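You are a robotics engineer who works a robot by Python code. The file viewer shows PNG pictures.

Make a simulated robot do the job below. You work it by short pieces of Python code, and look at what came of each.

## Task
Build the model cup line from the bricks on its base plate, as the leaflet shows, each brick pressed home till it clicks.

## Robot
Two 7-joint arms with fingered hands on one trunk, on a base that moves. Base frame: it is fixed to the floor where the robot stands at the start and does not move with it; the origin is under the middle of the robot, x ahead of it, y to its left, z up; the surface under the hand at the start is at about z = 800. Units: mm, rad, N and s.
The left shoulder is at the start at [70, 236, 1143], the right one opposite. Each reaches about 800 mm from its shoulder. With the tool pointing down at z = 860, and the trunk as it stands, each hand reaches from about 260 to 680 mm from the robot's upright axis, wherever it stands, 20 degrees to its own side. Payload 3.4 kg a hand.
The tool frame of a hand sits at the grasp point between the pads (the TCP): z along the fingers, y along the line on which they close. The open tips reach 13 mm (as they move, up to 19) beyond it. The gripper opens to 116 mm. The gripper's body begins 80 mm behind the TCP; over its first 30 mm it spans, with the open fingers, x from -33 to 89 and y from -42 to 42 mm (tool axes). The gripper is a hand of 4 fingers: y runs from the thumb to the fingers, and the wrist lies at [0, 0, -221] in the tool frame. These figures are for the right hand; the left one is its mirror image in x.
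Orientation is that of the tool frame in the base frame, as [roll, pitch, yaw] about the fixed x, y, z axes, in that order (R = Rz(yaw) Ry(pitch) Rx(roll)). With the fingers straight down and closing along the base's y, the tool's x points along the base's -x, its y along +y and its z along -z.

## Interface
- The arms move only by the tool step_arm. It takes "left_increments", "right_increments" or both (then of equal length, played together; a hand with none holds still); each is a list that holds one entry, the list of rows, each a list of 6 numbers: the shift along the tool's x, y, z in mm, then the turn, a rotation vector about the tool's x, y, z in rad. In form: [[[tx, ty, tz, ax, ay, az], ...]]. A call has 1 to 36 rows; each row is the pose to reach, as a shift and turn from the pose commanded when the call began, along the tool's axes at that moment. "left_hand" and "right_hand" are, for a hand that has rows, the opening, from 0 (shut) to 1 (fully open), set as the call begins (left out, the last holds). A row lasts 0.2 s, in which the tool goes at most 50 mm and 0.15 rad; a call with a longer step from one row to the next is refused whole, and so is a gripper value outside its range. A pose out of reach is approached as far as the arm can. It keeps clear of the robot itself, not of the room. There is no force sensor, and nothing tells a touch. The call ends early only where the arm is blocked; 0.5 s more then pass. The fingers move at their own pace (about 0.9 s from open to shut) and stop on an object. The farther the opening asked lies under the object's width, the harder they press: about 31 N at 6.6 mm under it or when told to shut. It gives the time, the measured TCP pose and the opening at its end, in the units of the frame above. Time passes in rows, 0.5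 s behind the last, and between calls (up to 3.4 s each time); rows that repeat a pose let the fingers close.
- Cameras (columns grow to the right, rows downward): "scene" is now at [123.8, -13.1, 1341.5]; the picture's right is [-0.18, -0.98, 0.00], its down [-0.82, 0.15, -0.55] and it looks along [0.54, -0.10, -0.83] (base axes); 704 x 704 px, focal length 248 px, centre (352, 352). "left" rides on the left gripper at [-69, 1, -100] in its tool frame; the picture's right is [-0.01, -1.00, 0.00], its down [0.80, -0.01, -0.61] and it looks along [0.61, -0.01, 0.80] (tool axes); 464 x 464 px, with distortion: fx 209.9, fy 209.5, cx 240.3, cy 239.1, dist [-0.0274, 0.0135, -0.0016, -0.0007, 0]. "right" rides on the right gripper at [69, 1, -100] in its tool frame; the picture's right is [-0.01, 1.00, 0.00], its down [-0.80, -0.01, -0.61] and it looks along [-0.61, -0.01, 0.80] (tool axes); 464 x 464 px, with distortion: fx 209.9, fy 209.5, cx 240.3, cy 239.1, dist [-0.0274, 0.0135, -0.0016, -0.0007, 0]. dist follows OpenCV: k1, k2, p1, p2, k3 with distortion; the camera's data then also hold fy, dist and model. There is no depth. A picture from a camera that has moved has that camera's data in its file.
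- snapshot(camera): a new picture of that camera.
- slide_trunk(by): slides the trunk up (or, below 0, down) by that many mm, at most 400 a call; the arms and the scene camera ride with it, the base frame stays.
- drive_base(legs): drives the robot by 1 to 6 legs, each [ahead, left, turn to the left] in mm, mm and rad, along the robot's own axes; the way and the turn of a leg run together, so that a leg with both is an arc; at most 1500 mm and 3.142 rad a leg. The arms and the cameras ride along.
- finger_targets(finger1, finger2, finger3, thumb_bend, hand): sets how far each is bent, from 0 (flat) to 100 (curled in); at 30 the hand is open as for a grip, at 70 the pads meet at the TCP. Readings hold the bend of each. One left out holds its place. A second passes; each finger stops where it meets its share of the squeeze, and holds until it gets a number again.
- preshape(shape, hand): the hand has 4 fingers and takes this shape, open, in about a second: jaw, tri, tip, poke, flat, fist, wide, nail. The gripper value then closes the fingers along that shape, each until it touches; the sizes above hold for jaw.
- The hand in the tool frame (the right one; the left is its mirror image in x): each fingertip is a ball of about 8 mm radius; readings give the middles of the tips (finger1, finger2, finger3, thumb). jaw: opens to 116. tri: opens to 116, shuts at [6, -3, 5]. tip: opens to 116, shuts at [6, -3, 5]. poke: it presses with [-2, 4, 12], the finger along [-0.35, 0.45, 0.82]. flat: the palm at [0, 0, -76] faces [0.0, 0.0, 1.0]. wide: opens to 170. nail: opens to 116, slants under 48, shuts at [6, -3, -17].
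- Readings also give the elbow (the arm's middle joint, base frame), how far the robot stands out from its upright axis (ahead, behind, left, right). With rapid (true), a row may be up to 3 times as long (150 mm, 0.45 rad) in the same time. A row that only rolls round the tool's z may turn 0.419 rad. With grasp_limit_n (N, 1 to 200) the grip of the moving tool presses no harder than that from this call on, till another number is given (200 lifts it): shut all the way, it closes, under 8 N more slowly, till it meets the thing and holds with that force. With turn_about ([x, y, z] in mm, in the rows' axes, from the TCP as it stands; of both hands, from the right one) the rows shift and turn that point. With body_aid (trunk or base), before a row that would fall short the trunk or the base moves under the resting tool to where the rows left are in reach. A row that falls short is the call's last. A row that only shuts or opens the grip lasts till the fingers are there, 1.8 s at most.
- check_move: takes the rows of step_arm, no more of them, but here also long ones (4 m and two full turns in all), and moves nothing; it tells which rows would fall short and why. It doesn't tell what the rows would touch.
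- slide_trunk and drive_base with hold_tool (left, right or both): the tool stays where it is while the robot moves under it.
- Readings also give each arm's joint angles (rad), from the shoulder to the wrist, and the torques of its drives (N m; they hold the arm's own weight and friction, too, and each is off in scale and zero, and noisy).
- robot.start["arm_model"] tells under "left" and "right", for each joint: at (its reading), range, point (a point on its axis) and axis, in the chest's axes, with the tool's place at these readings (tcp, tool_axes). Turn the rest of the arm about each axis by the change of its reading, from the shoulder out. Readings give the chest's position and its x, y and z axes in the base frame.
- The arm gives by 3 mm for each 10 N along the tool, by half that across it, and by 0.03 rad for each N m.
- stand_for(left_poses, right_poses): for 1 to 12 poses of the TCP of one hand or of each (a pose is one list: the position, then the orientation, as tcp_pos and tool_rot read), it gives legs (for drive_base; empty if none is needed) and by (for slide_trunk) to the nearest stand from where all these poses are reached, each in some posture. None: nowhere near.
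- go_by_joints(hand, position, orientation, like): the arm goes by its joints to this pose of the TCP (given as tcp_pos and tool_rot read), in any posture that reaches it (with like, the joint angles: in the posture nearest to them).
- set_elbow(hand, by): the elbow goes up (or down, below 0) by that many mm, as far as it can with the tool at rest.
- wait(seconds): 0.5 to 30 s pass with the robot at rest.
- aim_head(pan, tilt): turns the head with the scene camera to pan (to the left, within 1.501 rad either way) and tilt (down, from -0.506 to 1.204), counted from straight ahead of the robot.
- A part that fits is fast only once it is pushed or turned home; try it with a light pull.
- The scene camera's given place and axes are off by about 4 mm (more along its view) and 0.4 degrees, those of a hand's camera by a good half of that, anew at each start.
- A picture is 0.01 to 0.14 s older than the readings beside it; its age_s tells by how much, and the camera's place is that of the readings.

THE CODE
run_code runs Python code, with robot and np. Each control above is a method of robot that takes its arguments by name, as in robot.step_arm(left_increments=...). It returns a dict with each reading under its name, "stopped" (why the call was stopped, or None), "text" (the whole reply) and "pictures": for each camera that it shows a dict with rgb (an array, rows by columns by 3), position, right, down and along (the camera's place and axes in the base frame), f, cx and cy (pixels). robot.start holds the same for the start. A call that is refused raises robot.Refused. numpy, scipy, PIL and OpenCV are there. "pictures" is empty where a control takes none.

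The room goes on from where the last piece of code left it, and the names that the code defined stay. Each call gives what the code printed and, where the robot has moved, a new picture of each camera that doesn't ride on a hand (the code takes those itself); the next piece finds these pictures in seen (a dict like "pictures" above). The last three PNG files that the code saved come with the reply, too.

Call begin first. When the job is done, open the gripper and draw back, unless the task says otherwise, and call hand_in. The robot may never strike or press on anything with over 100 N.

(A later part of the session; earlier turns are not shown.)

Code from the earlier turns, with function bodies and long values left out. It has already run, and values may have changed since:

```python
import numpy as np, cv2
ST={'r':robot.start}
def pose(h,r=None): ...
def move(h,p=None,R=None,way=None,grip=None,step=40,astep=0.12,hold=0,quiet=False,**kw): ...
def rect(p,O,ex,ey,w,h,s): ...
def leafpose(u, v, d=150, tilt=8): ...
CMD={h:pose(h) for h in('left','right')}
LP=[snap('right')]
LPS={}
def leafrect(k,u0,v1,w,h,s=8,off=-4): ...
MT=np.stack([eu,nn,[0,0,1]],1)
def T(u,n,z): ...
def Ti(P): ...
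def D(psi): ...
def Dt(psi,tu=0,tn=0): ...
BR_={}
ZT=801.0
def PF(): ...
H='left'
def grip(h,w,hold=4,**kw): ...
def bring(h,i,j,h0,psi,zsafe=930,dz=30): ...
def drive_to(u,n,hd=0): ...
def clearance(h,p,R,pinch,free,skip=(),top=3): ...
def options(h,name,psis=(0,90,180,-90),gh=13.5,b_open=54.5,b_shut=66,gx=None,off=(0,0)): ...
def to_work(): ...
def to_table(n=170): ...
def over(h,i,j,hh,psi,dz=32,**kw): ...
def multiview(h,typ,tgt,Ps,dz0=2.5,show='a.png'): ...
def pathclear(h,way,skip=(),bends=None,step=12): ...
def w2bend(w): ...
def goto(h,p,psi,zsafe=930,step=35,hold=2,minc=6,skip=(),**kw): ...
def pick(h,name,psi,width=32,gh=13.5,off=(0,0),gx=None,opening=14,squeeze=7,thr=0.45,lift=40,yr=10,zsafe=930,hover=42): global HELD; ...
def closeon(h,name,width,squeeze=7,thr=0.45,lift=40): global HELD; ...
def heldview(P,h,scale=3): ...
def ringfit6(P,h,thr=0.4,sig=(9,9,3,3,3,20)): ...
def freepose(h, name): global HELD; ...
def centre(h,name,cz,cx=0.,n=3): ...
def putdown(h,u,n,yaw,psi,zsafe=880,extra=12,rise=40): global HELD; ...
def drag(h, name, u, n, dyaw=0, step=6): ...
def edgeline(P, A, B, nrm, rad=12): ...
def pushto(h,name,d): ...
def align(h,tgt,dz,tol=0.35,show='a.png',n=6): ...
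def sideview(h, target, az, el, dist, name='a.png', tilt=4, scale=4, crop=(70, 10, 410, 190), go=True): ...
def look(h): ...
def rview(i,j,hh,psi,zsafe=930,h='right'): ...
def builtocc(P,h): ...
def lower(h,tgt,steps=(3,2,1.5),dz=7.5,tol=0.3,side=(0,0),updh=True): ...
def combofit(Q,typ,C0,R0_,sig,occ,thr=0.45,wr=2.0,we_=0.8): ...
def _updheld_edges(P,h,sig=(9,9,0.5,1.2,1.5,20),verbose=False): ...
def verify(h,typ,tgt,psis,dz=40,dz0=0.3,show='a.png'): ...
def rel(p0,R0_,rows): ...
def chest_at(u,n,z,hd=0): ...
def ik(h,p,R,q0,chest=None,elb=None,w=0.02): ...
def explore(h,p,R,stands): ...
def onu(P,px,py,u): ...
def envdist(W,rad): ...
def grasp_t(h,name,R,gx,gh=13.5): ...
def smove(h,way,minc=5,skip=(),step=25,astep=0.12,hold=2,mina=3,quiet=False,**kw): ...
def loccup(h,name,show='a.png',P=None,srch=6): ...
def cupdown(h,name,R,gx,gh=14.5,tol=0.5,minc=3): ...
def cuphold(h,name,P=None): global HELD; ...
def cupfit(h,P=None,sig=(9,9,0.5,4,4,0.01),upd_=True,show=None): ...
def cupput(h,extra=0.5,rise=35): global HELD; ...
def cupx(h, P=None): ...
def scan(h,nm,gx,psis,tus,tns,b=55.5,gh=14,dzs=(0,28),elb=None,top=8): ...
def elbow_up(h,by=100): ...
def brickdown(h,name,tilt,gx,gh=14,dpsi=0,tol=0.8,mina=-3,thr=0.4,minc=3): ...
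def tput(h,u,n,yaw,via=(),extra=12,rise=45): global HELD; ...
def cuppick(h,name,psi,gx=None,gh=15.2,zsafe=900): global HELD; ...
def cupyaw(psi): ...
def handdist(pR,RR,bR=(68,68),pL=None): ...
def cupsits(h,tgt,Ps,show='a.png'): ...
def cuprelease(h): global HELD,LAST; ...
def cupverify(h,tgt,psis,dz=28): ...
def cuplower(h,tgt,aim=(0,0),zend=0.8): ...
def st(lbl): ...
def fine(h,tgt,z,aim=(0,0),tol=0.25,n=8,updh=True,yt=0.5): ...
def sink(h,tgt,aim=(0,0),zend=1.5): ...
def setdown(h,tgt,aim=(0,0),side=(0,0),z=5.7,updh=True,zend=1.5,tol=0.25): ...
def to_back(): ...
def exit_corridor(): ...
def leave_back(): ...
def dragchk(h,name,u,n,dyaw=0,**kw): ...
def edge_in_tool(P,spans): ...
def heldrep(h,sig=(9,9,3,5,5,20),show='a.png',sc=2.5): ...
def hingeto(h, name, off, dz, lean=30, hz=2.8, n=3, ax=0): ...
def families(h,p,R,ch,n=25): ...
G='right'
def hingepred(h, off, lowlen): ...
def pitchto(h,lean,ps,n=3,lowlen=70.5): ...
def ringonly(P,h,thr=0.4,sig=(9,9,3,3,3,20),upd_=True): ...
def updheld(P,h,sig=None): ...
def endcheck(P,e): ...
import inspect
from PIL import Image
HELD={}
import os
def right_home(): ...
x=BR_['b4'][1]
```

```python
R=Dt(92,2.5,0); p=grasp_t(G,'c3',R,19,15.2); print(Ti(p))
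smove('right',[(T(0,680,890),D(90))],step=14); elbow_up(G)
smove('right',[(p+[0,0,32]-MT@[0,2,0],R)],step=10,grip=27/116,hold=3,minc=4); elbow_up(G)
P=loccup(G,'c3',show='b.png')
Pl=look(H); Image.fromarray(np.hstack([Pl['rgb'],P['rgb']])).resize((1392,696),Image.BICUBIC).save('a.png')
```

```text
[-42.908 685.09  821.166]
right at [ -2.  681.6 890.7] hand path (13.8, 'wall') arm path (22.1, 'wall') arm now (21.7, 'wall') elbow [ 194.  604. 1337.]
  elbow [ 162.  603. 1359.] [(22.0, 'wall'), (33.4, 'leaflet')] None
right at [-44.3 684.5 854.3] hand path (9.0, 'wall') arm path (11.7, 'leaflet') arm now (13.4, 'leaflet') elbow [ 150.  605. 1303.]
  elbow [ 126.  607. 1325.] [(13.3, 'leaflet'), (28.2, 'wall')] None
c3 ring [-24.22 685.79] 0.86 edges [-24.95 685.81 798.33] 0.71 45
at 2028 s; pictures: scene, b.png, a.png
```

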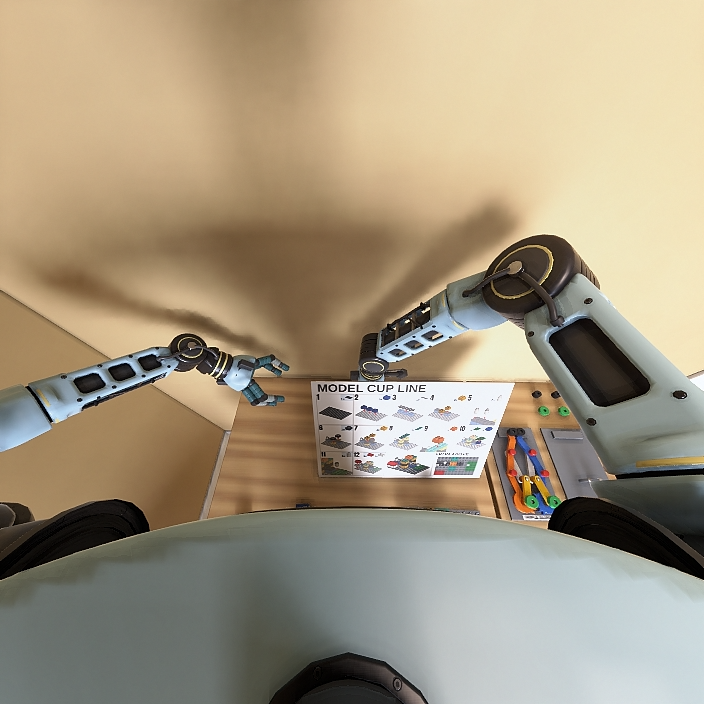

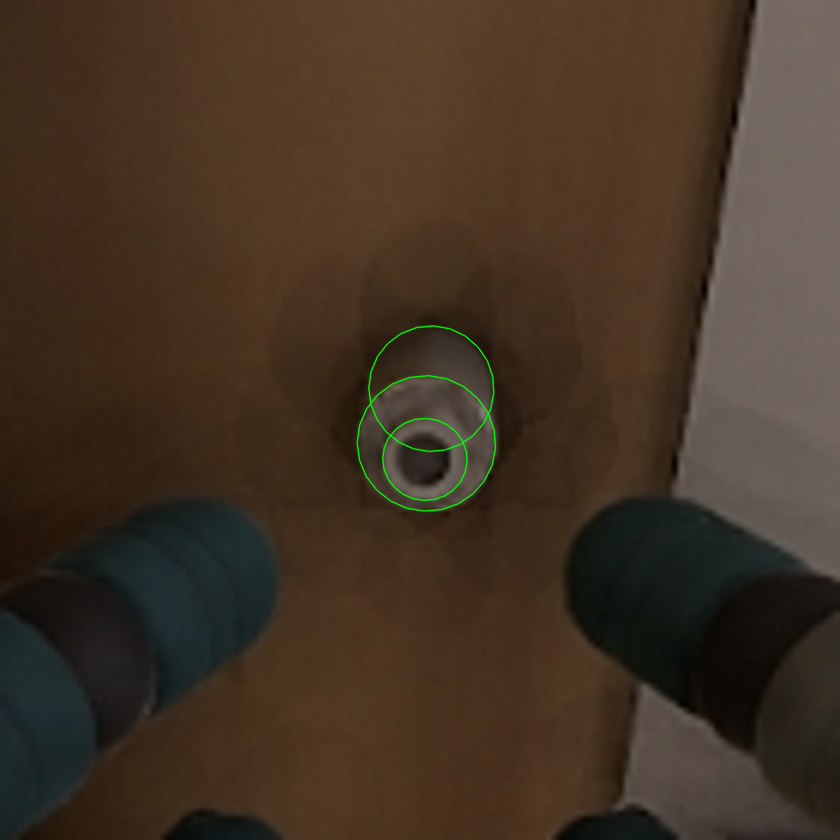

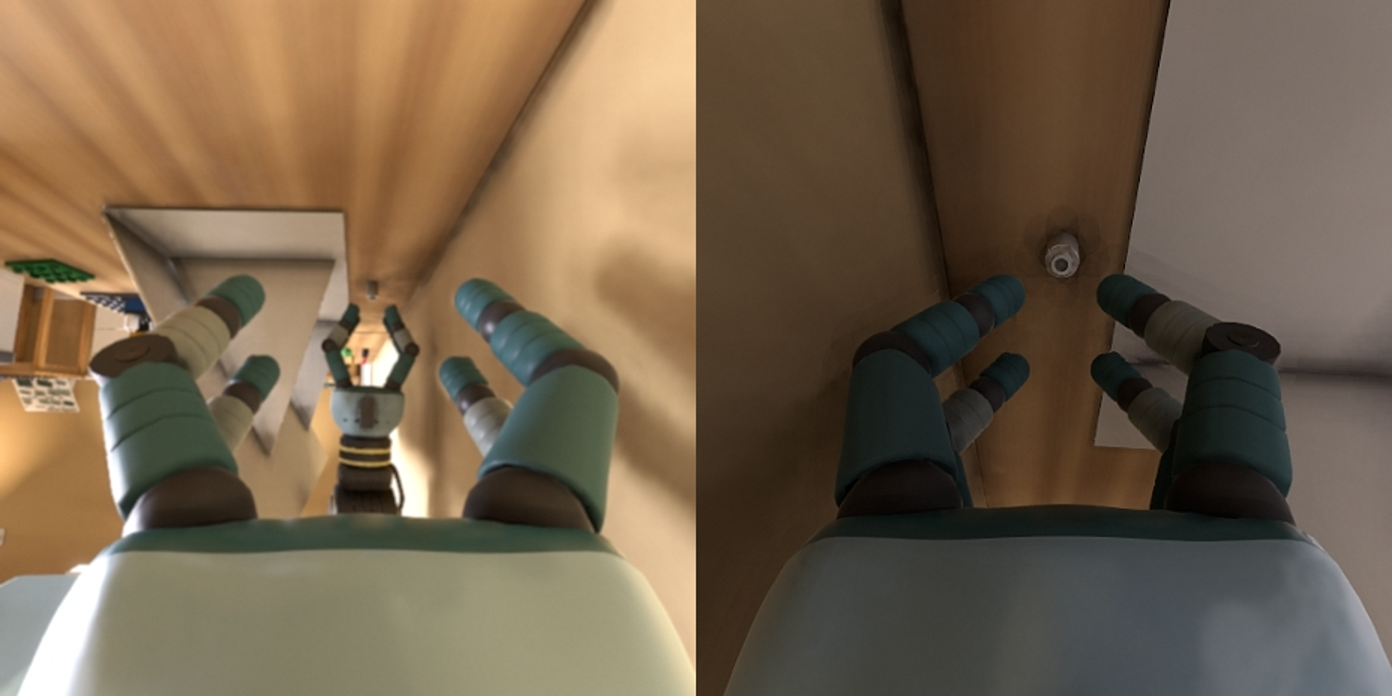

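```python
P=cupdown(G,'c3',R,19,15.2); elbow_up(G); P=loccup(G,'c3',srch=3); print(R.T@(grasp_t(G,'c3',R,19,15.2)-P['tcp'][0]), ST['r']['right_fingertips'])
```

```text
right at [-42.3 685.9 824.7] hand path (8.9, 'wall') arm path (11.5, 'leaflet') arm now (12.3, 'leaflet') elbow [ 139.  602. 1281.]
c3 ring [-22.94 686.35] 0.73 edges [-23.45 686.55 800.29] 0.26 42
  off [0.31 0.64 3.51]
c3 ring [-24.25 685.66] 0.73 edges [-24.51 685.84 800.59] 0.45 40
  off [-0.5   0.51  1.51]
c3 ring [-23.06 686.05] 0.73 edges [-23.39 686.23 800.21] 0.54 38
  off [0.38 0.1  0.23]
  elbow [ 125.  604. 1288.] [(10.7, 'leaflet'), (28.7, 'wall')] None
c3 ring [-23.19 686.16] 0.7 edges [-23.48 686.27 800.47] 0.32 40
[-0.027  0.072  0.131] [[19.4, 21.6, 5.2], [-18.7, 21.1, 5.2], [-18.7, -21.5, 4.4], [18.6, -20.7, 5.5]]
at 2032 s; pictures: scene, a.png
```

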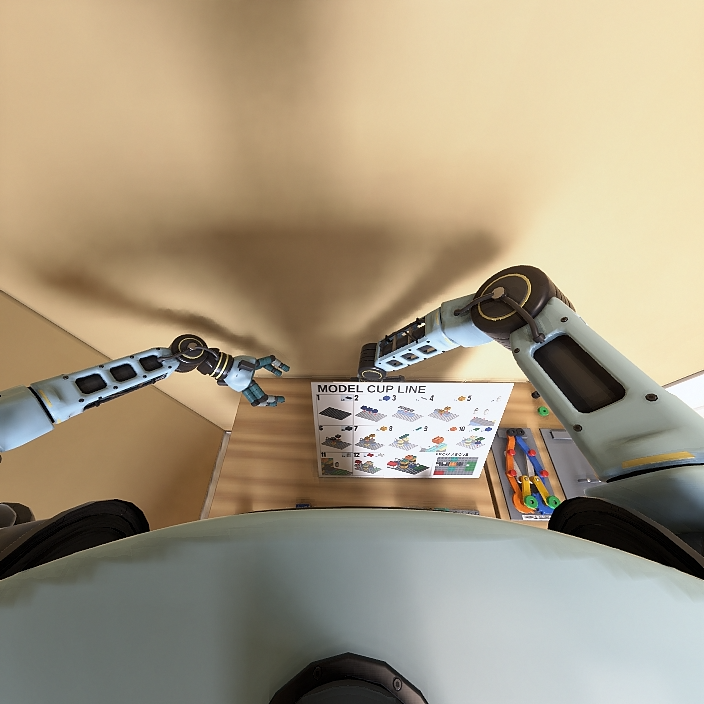

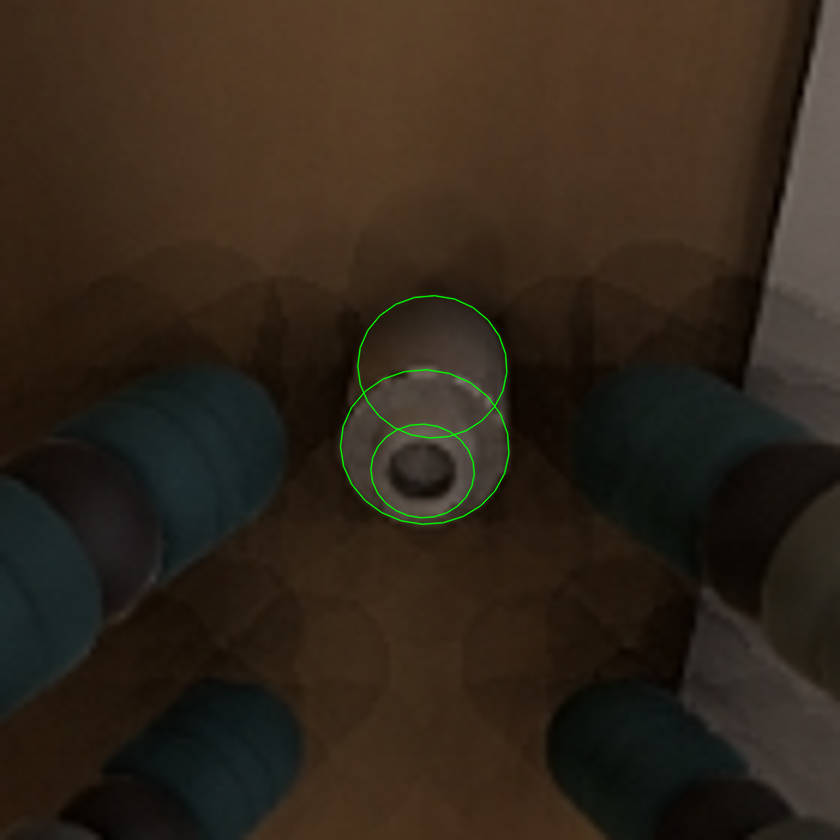

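```python
cuphold(G,'c3',P); ims=[heldview(P,G,3)]; ok=True
for w in (19,15,11.5):
    grip(G,w,hold=3); d,s,P=cupx(G); print('  ring shift',d,s)
    if abs(d[0])>1.0: print('slips'); ok=False; break
if ok:
    HELD['c']=HELD['c']+d; HELD['c0']=HELD['c'].copy()
    move(G,CMD[G][0]+[0,0,6],step=3,quiet=True); move(G,CMD[G][0]+[0,0,22],step=8,hold=1,quiet=True)
    d,s,P=cupx(G); print('lifted',d,s,HELD['c'])
ims.append(heldview(P,G,3)); Image.fromarray(np.hstack(ims)).save('b.png')
```

```text
in hand [18.94  0.74 20.33]
grip 19 -> 19.2 [[19.1, 18.3, 4.8], [-19.1, 16.8, 3.7], [-18.8, -16.4, 3.8], [18.9, -17.9, 5.1]] z 821.3
  ring shift [ 0.58 -0.12  0.  ] 0.71
grip 15 -> 13.5 [[19.1, 14.4, 4.0], [-18.9, 12.3, 4.1], [-18.4, -12.8, 3.9], [18.8, -14.5, 5.2]] z 821.5
  ring shift [ 0.99 -0.33  0.  ] 0.63
grip 11.5 -> 12.6 [[18.8, 13.4, 4.4], [-19.6, 6.0, 2.2], [-18.7, -5.8, 2.0], [18.6, -13.6, 4.2]] z 821.3
  ring shift [ 1.12  0.3  -0.  ] 0.65
slips
at 2037 s; pictures: scene, b.png
```

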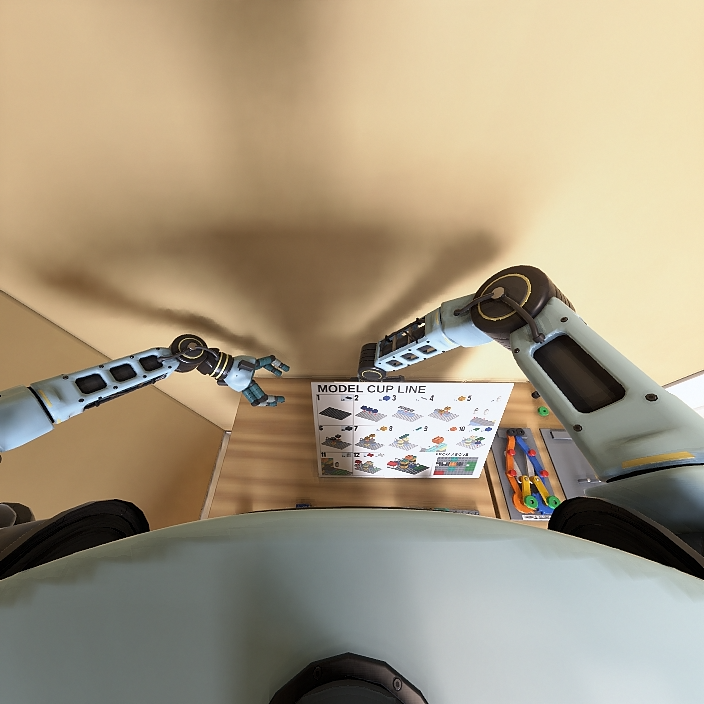

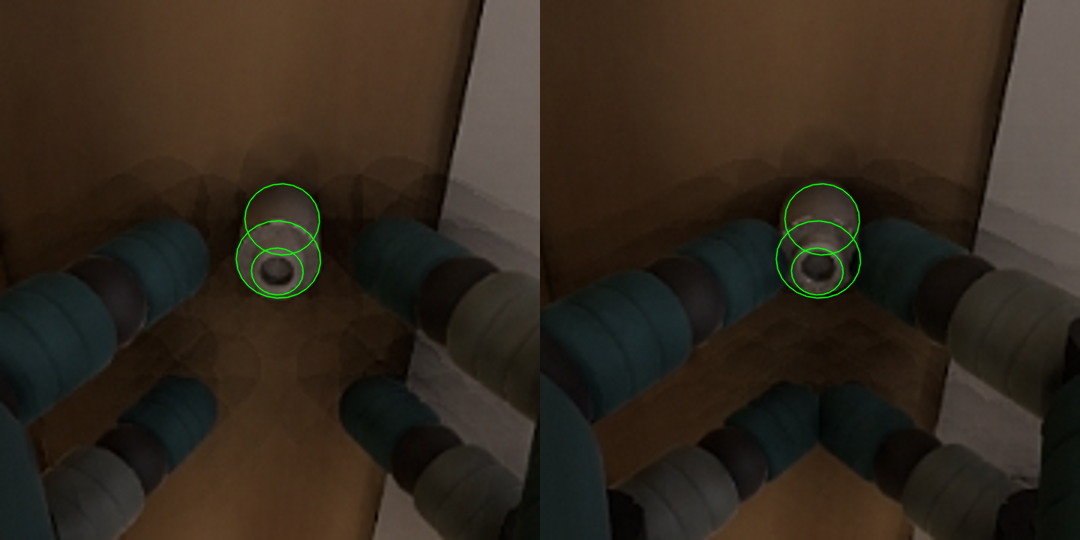

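```python
grip(G,16,hold=2); grip(G,27,hold=3); HELD={}
def cupcentre(h,name,R,gx,gh=15.2,tol=0.35):
    for it in range(6):
        move(h,hold=2,quiet=True); P=loccup(h,name,srch=3); p=grasp_t(h,name,R,gx,gh); e=p-P['tcp'][0]; print('  off',(R.T@e).round(2))
        if np.abs(e[:2]).max()<tol and abs(e[2])<0.8 or it==5: break
        move(h,CMD[h][0]+e*[.7,.7,0.7],hold=3,step=4,quiet=True)
    return P
P=cupcentre(G,'c3',R,18.2)
cuphold(G,'c3',P); ims=[heldview(P,G,3)]; ok=True
for w in (19,15,11.5):
    grip(G,w,hold=3); d,s,P=cupx(G); print('  ring shift',d,s)
    if abs(d[0])>1.0: print('slips'); ok=False; break
ims.append(heldview(P,G,3)); Image.fromarray(np.hstack(ims)).save('b.png')
```

```text
grip 16 -> 14.8 [[18.9, 14.9, 4.5], [-18.4, 8.4, 1.9], [-20.1, -8.2, 1.9], [19.4, -14.9, 4.3]] z 821.4
grip 27 -> 28.3 [[19.2, 20.6, 4.0], [-18.7, 21.1, 3.8], [-19.7, -21.2, 4.0], [18.9, -22.0, 4.0]] z 821.3
c3 ring [-22.18 686.29] 0.74 edges [-22.76 686.39 799.98] 0.38 43
  off [ 1.97 -0.08  0.14]
c3 ring [-22.71 686.  ] 0.71 edges [-23.58 686.2  799.52] 0.45 39
  off [ 0.99  0.06 -1.17]
c3 ring [-23.21 684.88] 0.69 edges [-23.72 684.91 799.87] 0.47 37
  off [ 0.26 -0.39  0.35]
c3 ring [-23.21 684.92] 0.69 edges [-23.45 685.02 800.55] 0.4 39
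  off [-0.12 -0.32 -0.15]
in hand [18.05  0.38 20.04]
grip 19 -> 17.1 [[19.6, 13.4, 3.4], [-18.7, 13.5, 3.5], [-19.2, -14.0, 3.7], [18.7, -16.4, 3.8]] z 821.1
  ring shift [-0.09 -0.73  0.  ] 0.65
grip 15 -> 13.6 [[18.9, 13.3, 4.5], [-19.1, 13.5, 4.0], [-18.9, -13.1, 3.3], [18.8, -14.8, 4.2]] z 821.2
  ring shift [-0.05 -0.02  0.  ] 0.62
grip 11.5 -> 12.2 [[19.1, 12.7, 5.5], [-18.9, 8.6, 3.0], [-18.3, -8.8, 2.9], [19.0, -15.3, 3.9]] z 821.2
  ring shift [-0.07  0.16  0.  ] 0.63
at 2049 s; pictures: scene, a.png, b.png
```

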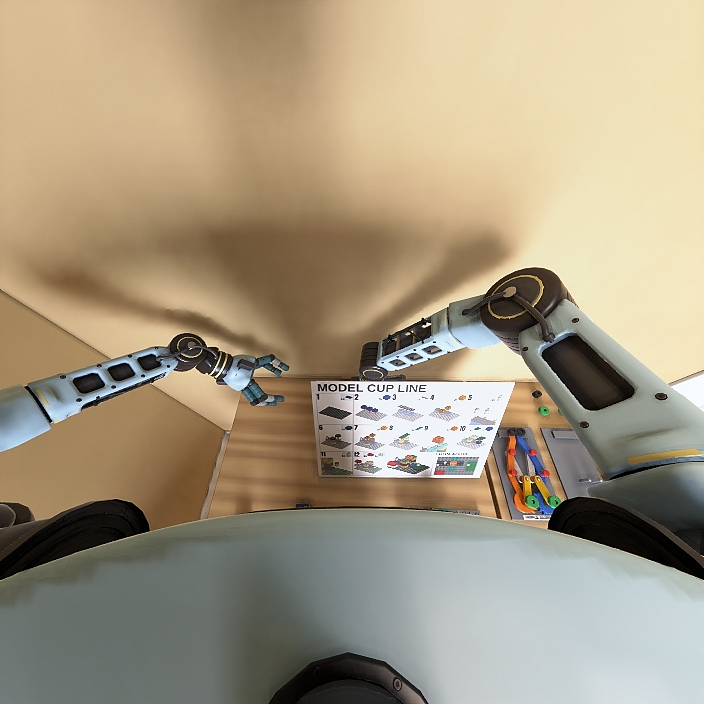

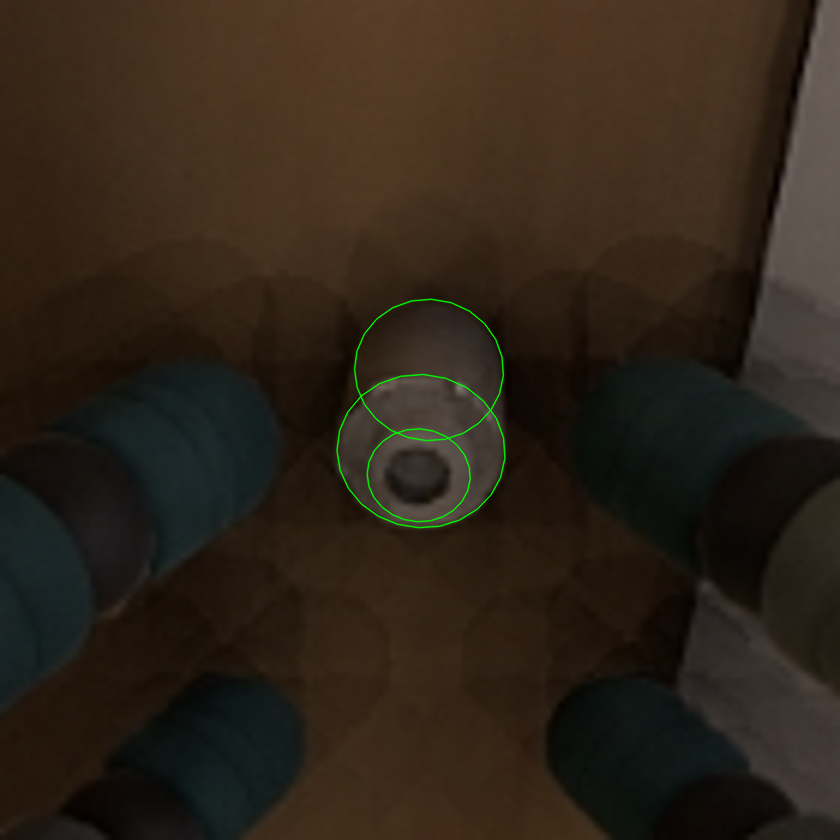

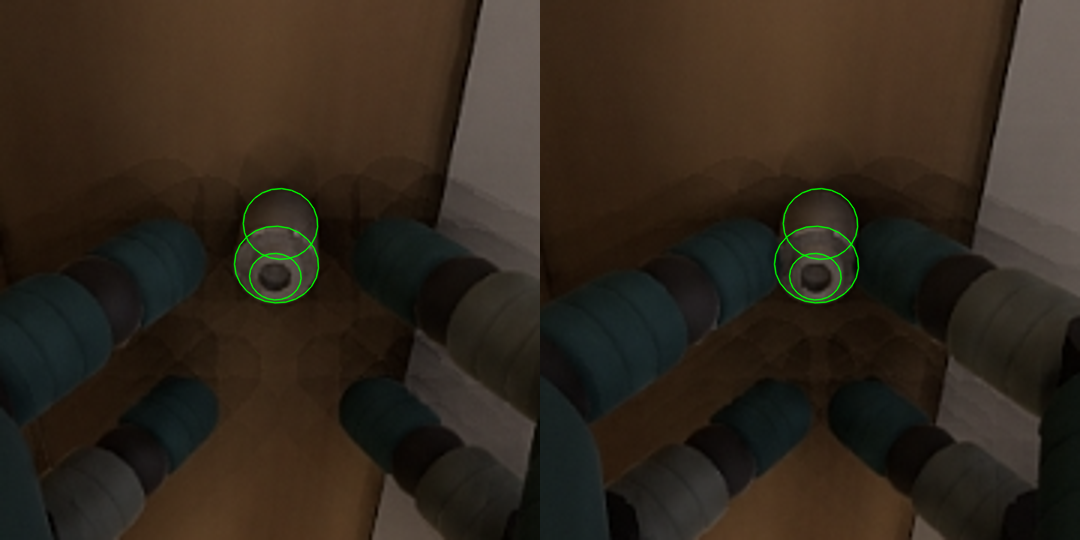

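```python
HELD['c']=HELD['c']+d; HELD['c0']=HELD['c'].copy(); Rcup=R.copy()
move(G,CMD[G][0]+[0,0,6],step=3,quiet=True); move(G,CMD[G][0]+[0,0,24],step=8,hold=1,quiet=True)
d,s,P=cupx(G); print('lifted',d,s,HELD['c']); assert np.abs(d).max()<0.8
smove('right',[(T(-20,680,890),D(90))],step=10,hold=0); elbow_up(G)
smove('right',[(T(36,676,945),D(90))],step=14,hold=0)
smove('right',[(T(160,675,950),D(90)),(T(300,670,960),D(90))],step=16,hold=0)
smove('right',[(T(330,630,1050),D(60)),(T(310,560,1100),D(30))],step=30,hold=1)
d,s,P=cupx(G); print(d,s); Image.fromarray(heldview(P,G,3)).save('b.png')
```

```text
lifted [0.15 0.57 0.  ] 0.76 [17.978  0.537 20.04 ]
right at [-21.8 681.3 891.7] hand path (13.7, 'wall') arm path (19.2, 'leaflet') arm now (21.8, 'wall') elbow [ 208.  599. 1304.]
  elbow [ 147.  606. 1360.] [(22.3, 'wall'), (33.2, 'leaflet')] None
right at [ 34.1 676.9 946.4] hand path (15.0, 'wall') arm path (23.8, 'wall') arm now (25.6, 'wall') elbow [ 257.  582. 1358.]
right at [298.7 671.3 962. ] hand path (15.8, 'leaflet') arm path (25.5, 'wall') arm now (32.0, 'wall') elbow [ 401.  421. 1327.]
right at [ 310.2  560.6 1100.9] hand path (20.8, 'wall') arm path (43.0, 'wall') arm now (143.3, 'wall') elbow [ 408.  271. 1308.]
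[0.63 0.23 0.  ] 0.71
at 2064 s; pictures: scene, b.png
```

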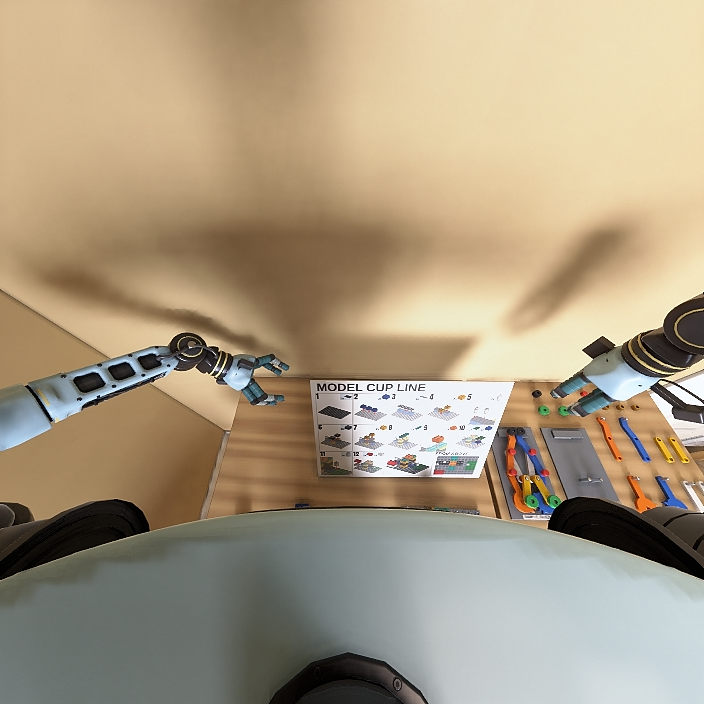

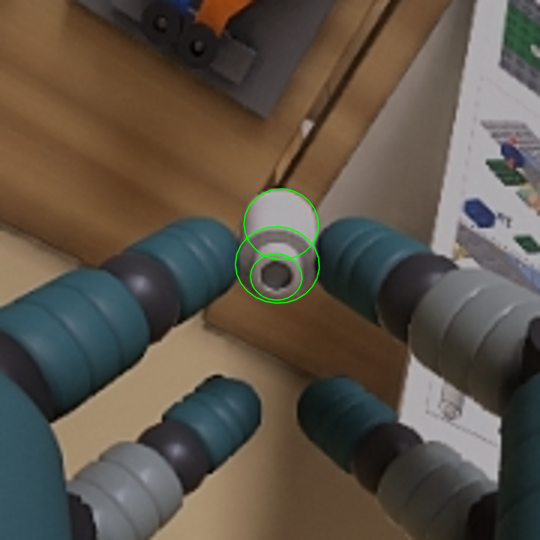

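```python
leave_back()
p=T(-125,390,ZT)-Rcup@HELD['c']; print(clearance(G,p,Rcup,58,58,('c3',)))
smove('right',[(T(150,400,960),Rcup),(T(-100,390,945),Rcup),(p+[0,0,60],Rcup),(p+[0,0,30],Rcup)],step=30,hold=3)
d,s,P=cupx(G); print(d,s); Image.fromarray(heldview(P,G,3)).save('b.png')
print(Ti(pose(G)[1]@HELD['R'][:,2]))
```

```text
robot u,n [-101.   39.] heading 0.2 None
   chest [-99.4  40.8   0. ]
chest [71.4, 79.9, 1250.6] None
[(28.6, 'b4'), (40.2, 'green'), (41.0, 'leaflet')]
right at [-142.6  388.5  849.9] hand path (33.3, 'b4') arm path (159.5, 'leaflet') arm now (160.1, 'leaflet') elbow [ 140.  380. 1186.]
[0.32 0.02 0.  ] 0.74
[-0.002  0.001  1.   ]
at 2077 s; pictures: scene, b.png
```

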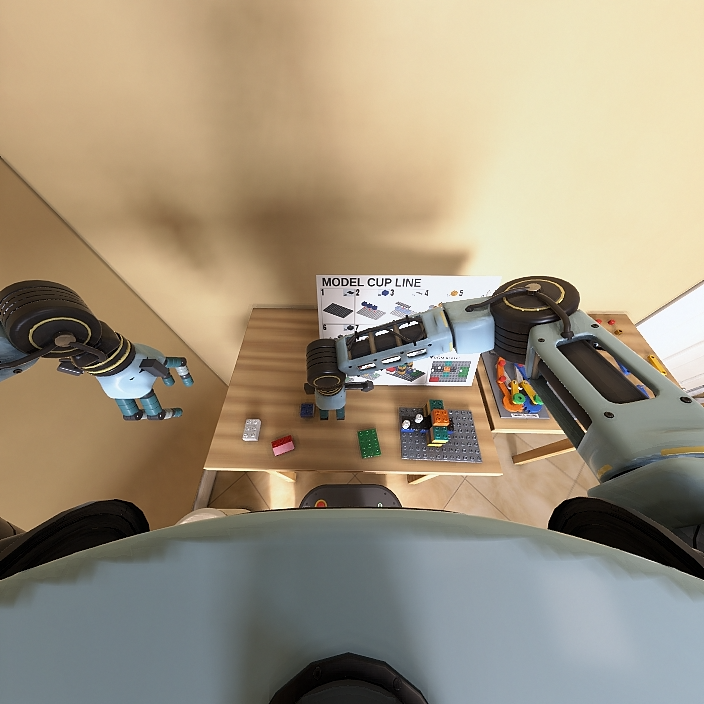

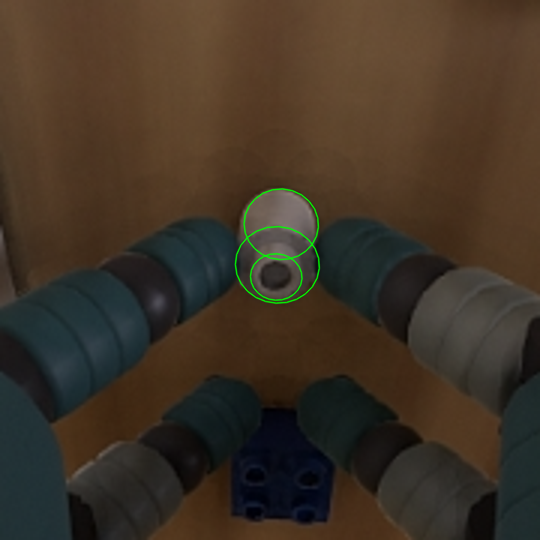

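```python
P=cupput(G,rise=45); Image.open('a.png').save('c.png')
right_home()
options(H,'b4')
```

```text
cup bottom [-123.6  389.3  801.9]
grip 16 -> 14.7 [[18.4, 15.2, 4.9], [-18.8, 14.6, 4.1], [-19.4, -14.8, 4.0], [18.7, -16.1, 5.5]] z 821.3
grip 32 -> 30.7 [[19.4, 23.6, 5.1], [-19.5, 24.0, 5.6], [-18.6, -23.5, 5.5], [18.7, -24.3, 4.9]] z 821.4
c3 ring [-124.21  388.83] 0.71 edges [-124.64  389.03  800.61] 0.38 49
0 0 [(18.0, 'red'), (33.4, 'c3'), (57.7, 'leaflet')] [(20.6, 'red')]
90 90 [(35.9, 'red'), (38.9, 'leaflet'), (39.5, 'c3')] [(35.3, 'c3')]
180 180 [(32.7, 'leaflet'), (33.4, 'c3'), (55.8, 'red')] [(36.0, 'leaflet')]
-90 -90 [(18.4, 'red'), (47.6, 'leaflet'), (72.7, 'white')] [(27.9, 'red')]
at 2089 s; pictures: scene, a.png, c.png
```

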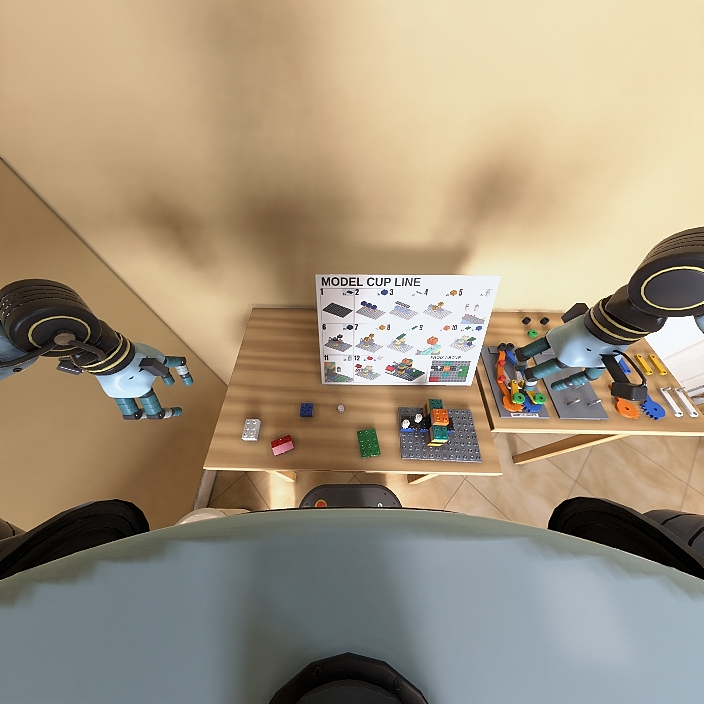

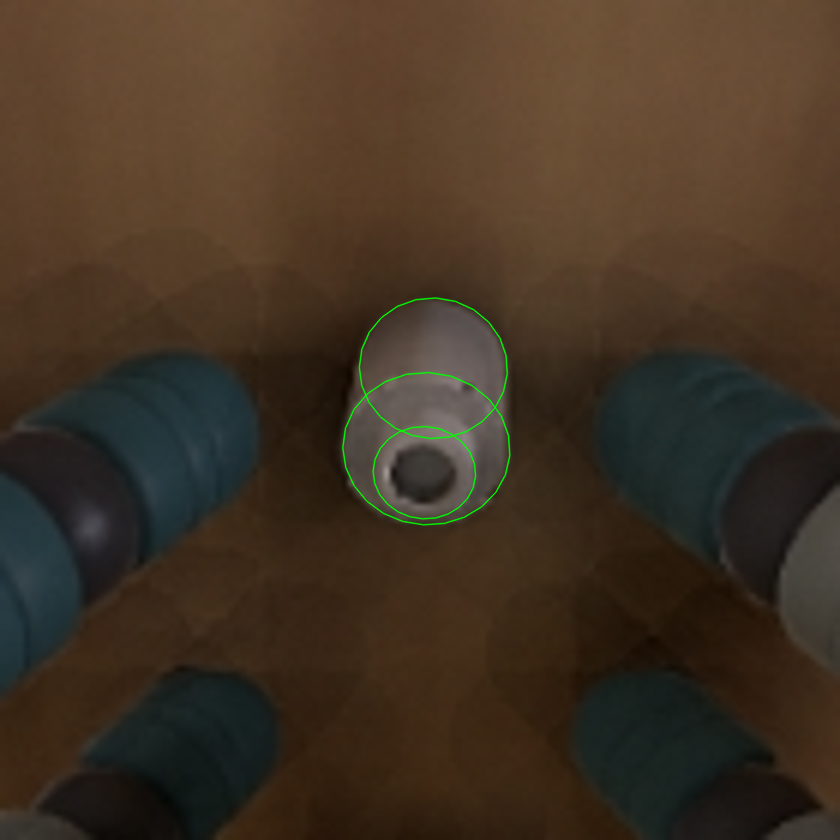

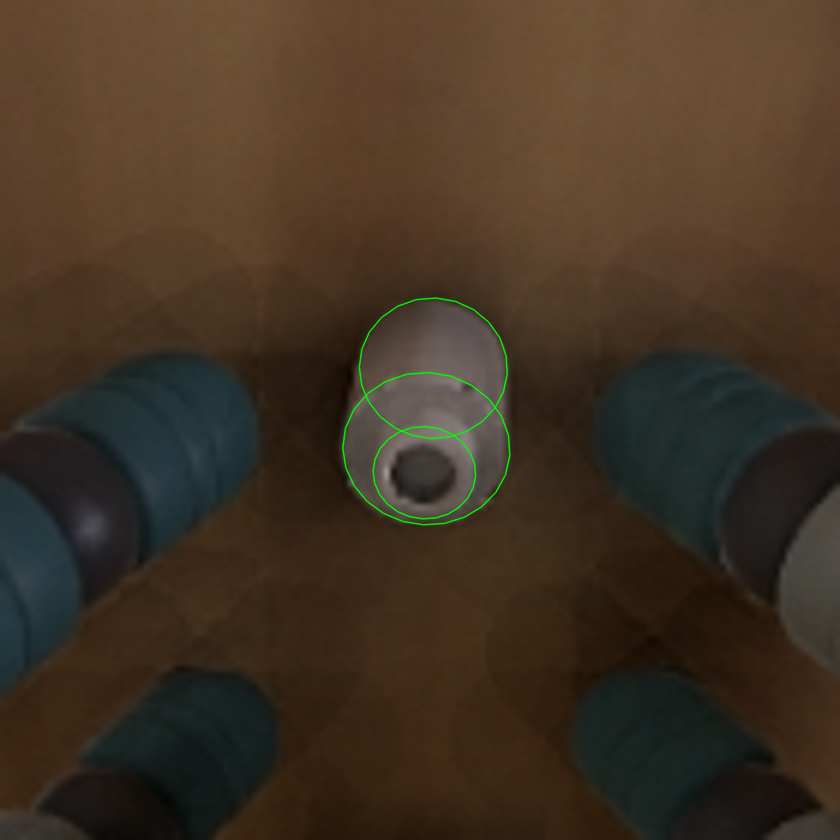

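```python
print([f for f in os.listdir('.') if f.endswith('.png')])
import types
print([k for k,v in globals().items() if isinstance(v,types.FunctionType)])
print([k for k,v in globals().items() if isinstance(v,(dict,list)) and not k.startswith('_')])
```

```text
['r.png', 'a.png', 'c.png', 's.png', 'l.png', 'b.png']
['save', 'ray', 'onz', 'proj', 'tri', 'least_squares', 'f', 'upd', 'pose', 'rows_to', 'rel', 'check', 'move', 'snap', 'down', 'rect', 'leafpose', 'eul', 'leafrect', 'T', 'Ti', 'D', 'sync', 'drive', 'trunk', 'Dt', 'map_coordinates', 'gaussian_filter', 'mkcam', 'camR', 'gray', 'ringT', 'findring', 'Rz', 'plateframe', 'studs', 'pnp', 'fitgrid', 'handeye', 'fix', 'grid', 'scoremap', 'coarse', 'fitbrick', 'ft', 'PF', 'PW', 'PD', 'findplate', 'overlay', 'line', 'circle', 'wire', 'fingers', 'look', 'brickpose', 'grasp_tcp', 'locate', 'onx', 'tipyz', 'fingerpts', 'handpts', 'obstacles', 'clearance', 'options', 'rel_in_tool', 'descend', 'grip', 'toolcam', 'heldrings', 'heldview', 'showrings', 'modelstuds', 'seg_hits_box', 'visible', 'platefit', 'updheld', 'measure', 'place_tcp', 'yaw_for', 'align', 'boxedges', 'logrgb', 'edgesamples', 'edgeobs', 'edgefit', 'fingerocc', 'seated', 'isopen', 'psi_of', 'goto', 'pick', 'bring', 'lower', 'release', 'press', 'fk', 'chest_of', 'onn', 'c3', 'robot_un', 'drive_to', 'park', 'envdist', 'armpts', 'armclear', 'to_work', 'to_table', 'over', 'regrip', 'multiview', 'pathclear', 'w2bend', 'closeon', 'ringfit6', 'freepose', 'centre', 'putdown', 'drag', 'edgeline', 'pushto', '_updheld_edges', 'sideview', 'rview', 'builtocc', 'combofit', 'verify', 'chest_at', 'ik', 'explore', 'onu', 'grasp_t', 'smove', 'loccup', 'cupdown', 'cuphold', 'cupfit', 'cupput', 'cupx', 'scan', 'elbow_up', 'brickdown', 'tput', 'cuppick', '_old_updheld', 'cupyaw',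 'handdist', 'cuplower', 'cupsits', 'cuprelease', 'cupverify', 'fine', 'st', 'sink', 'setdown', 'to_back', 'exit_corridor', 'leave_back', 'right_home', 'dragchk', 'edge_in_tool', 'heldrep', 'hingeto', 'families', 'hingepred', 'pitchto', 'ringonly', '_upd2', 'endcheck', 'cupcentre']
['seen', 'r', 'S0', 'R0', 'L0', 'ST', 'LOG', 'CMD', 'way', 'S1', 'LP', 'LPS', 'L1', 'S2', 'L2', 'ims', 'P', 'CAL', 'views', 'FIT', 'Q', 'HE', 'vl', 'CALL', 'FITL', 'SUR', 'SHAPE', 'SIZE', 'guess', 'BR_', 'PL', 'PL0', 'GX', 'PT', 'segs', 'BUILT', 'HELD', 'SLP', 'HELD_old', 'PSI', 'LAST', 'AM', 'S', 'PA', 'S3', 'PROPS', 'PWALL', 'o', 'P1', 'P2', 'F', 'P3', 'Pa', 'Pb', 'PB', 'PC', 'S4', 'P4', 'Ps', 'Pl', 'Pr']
at 2089 s; pictures: none, as the robot has not moved
```

```python
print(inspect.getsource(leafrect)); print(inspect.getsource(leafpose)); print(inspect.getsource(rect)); print(type(LPS), len(LPS), LP.keys() if isinstance(LP,dict) else len(LP))
print([ (k if isinstance(LPS,dict) else Ti(k['position']).round()) for k in LPS])
```

```text
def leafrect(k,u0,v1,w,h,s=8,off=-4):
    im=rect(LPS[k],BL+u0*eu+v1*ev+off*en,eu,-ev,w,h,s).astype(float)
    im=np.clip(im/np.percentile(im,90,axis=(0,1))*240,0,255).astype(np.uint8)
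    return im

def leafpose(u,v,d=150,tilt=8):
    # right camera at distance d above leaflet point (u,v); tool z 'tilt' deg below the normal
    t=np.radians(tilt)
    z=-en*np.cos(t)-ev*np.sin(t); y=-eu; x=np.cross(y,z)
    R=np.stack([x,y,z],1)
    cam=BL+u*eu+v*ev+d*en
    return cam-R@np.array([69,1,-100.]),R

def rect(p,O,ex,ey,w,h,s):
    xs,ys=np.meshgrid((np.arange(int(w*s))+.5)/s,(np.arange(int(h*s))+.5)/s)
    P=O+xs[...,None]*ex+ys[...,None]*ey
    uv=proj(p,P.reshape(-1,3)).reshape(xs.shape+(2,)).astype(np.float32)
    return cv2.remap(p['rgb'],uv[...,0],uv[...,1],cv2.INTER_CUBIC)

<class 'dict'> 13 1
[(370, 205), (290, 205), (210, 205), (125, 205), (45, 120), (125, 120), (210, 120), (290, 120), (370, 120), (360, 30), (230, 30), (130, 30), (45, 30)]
at 2089 s; pictures: none, as the robot has not moved
```

```python
a=leafrect((370,120),335,185,92,90,8); b=leafrect((45,30),0,95,92,90,8)
Image.fromarray(np.hstack([a,b])).save('a.png')
a=leafrect((130,30),85,95,92,90,8); b=leafrect((230,30),180,95,115,90,7)
Image.fromarray(np.hstack([a,cv2.resize(b,(int(b.shape[1]*720/b.shape[0]),720))[:,:760]])).save('b.png')
Image.fromarray(leafrect((360,30),295,95,133,92,9)).save('c.png')
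```

```text
at 2089 s; pictures: a.png, b.png, c.png
```

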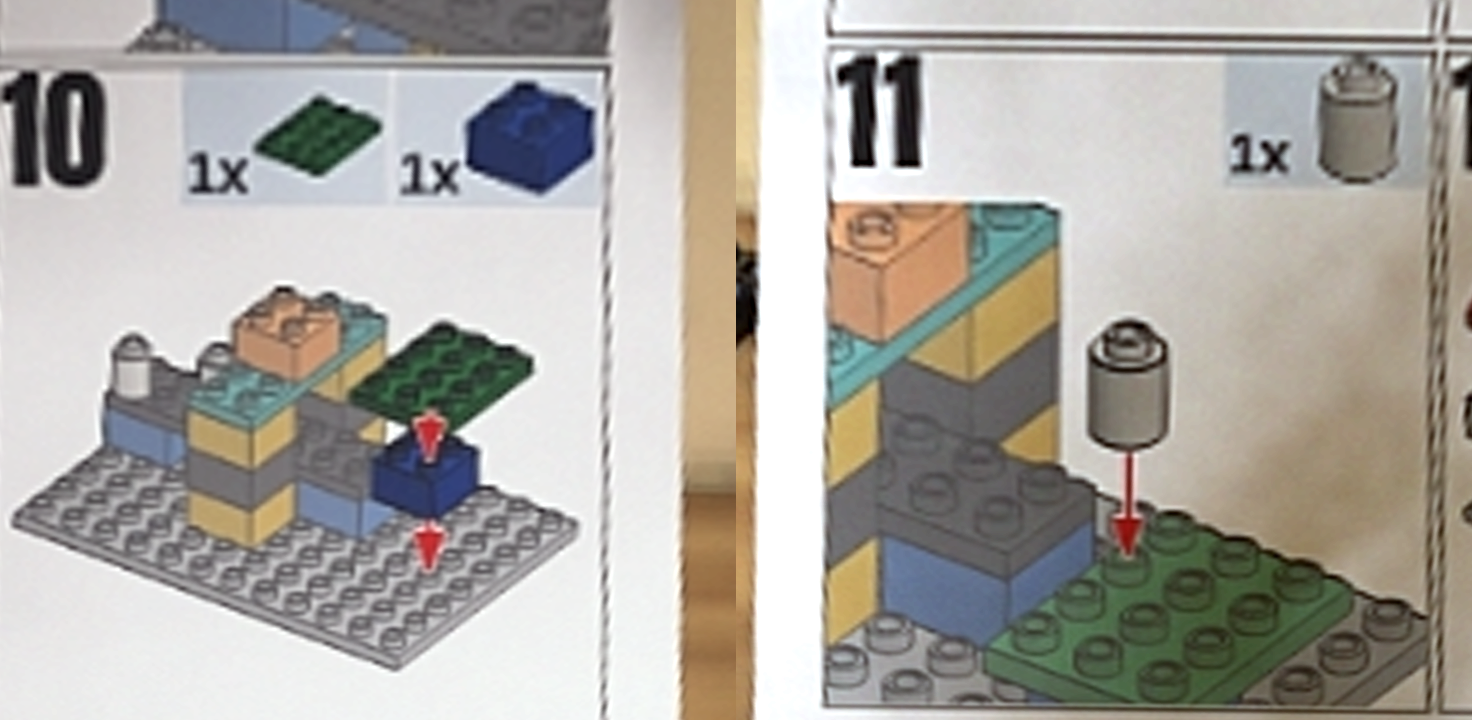

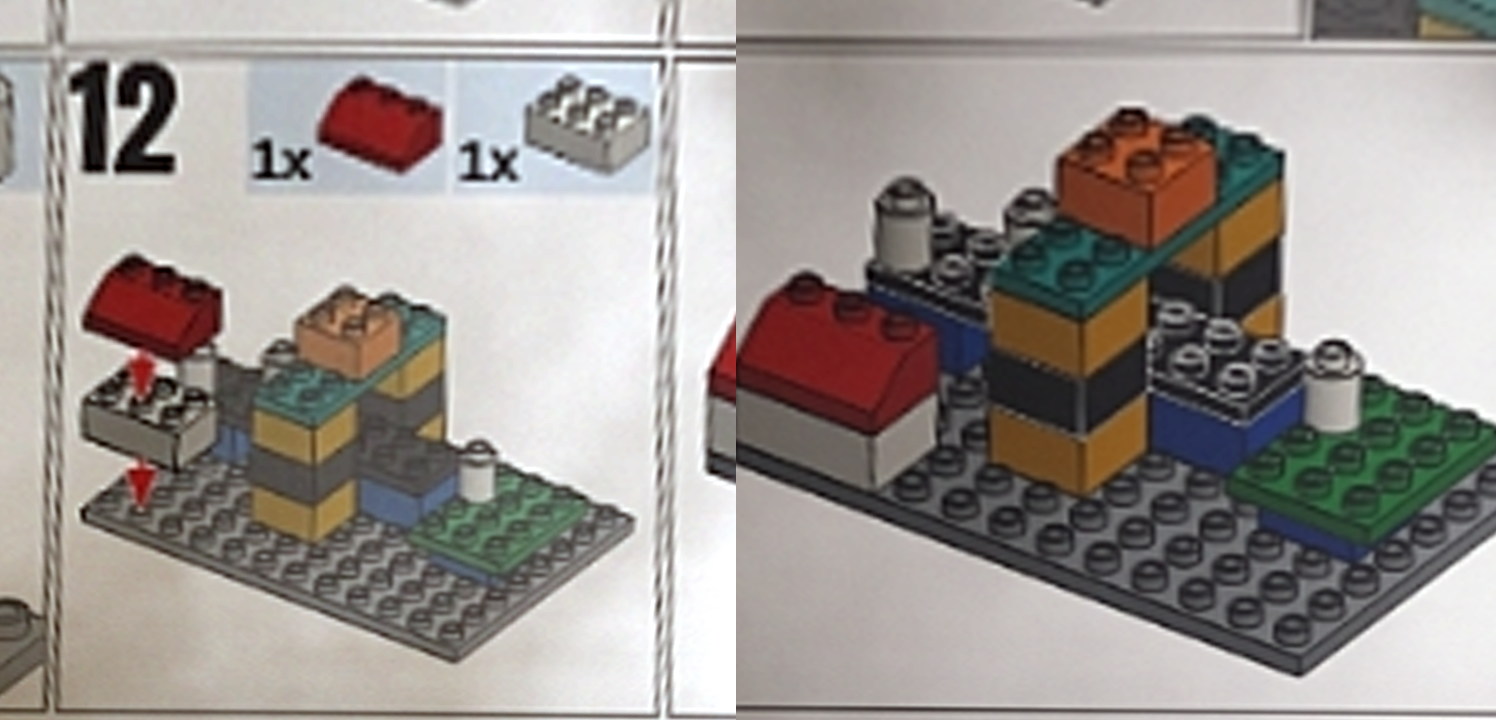

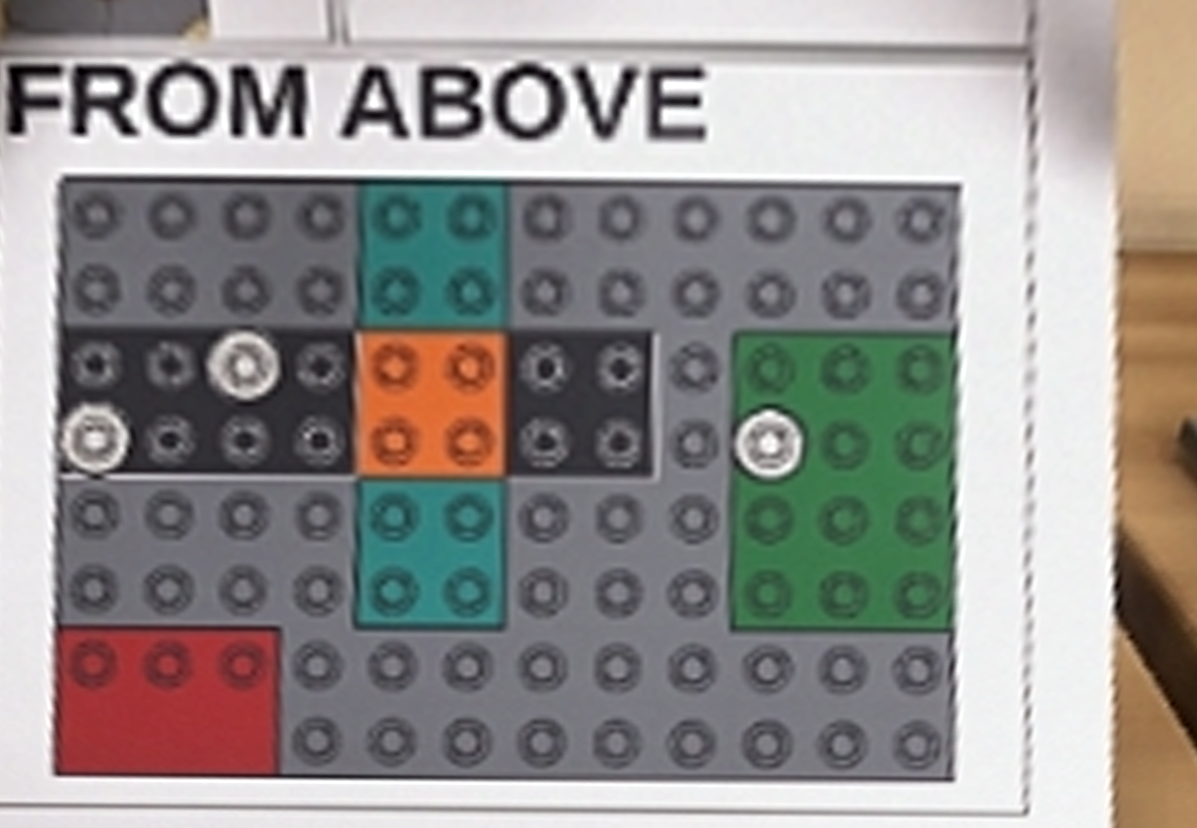

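```python
drive_to(22,5)
pick(H,'b4',90,32,zsafe=930,thr=0.4)
tgt=bring(H,10,4,0,90,zsafe=945,dz=30)
```

```text
robot u,n [24. -1.] heading 0.2 None
   chest [23.8  5.2  0.1]
left at [431.3  54.9 861.3] err [ 2.4  1.6 -0.2] rot err [-0.001 -0.001 -0.001] w 46.0
b4 [-213.622  385.81   824.7     -0.121] rings 4 rms 0.36
b4 [-214.331  385.929  824.7     -1.072] rings 4 rms 0.33
  off [-0.838 -0.013 -2.1  ] -0.77
b4 [-212.045  386.733  824.7     -1.261] rings 4 rms 0.4
  off [ 0.826 -0.141  1.7  ] -0.39
b4 [-213.62   385.464  824.7     -1.375] rings 4 rms 0.34
  off [-0.116  0.54  -0.1  ] -0.05
grip 34 -> 32.8 [[-18.9, 25.7, 4.6], [18.0, 24.8, 4.8], [19.0, -23.7, 4.7], [-18.0, -26.1, 4.9]] z 819.4
grip 25 -> 25.9 [[-19.6, 24.0, 3.2], [19.7, 17.8, 3.6], [19.9, -16.6, 4.5], [-18.4, -21.5, 6.1]] z 819.5
b4 [-213.646  384.889  824.7     -1.835] rings 4 rms 0.37
in hand [-19.076   0.949  18.531]
lifted [-19.013   1.329  18.545]
(10, 4, 0, 0) clearance [(16.2, 'orange'), (23.5, 'kplate'), (23.6, 'b3')]
left at [ 239.8 -302.2  856.5] err [2.3 0.8 0.6] rot err [-0.002  0.001  0.005] w 26.0
  plate [122.6 327.2 808. ] -3.19 studs 22 / 49 rms 0.24
  brick-target [-2.06  3.31 29.82] rot [ 0.3 -0.6  0.3] lag z 0.6
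at 2110 s; pictures: scene, b.png, a.png
```

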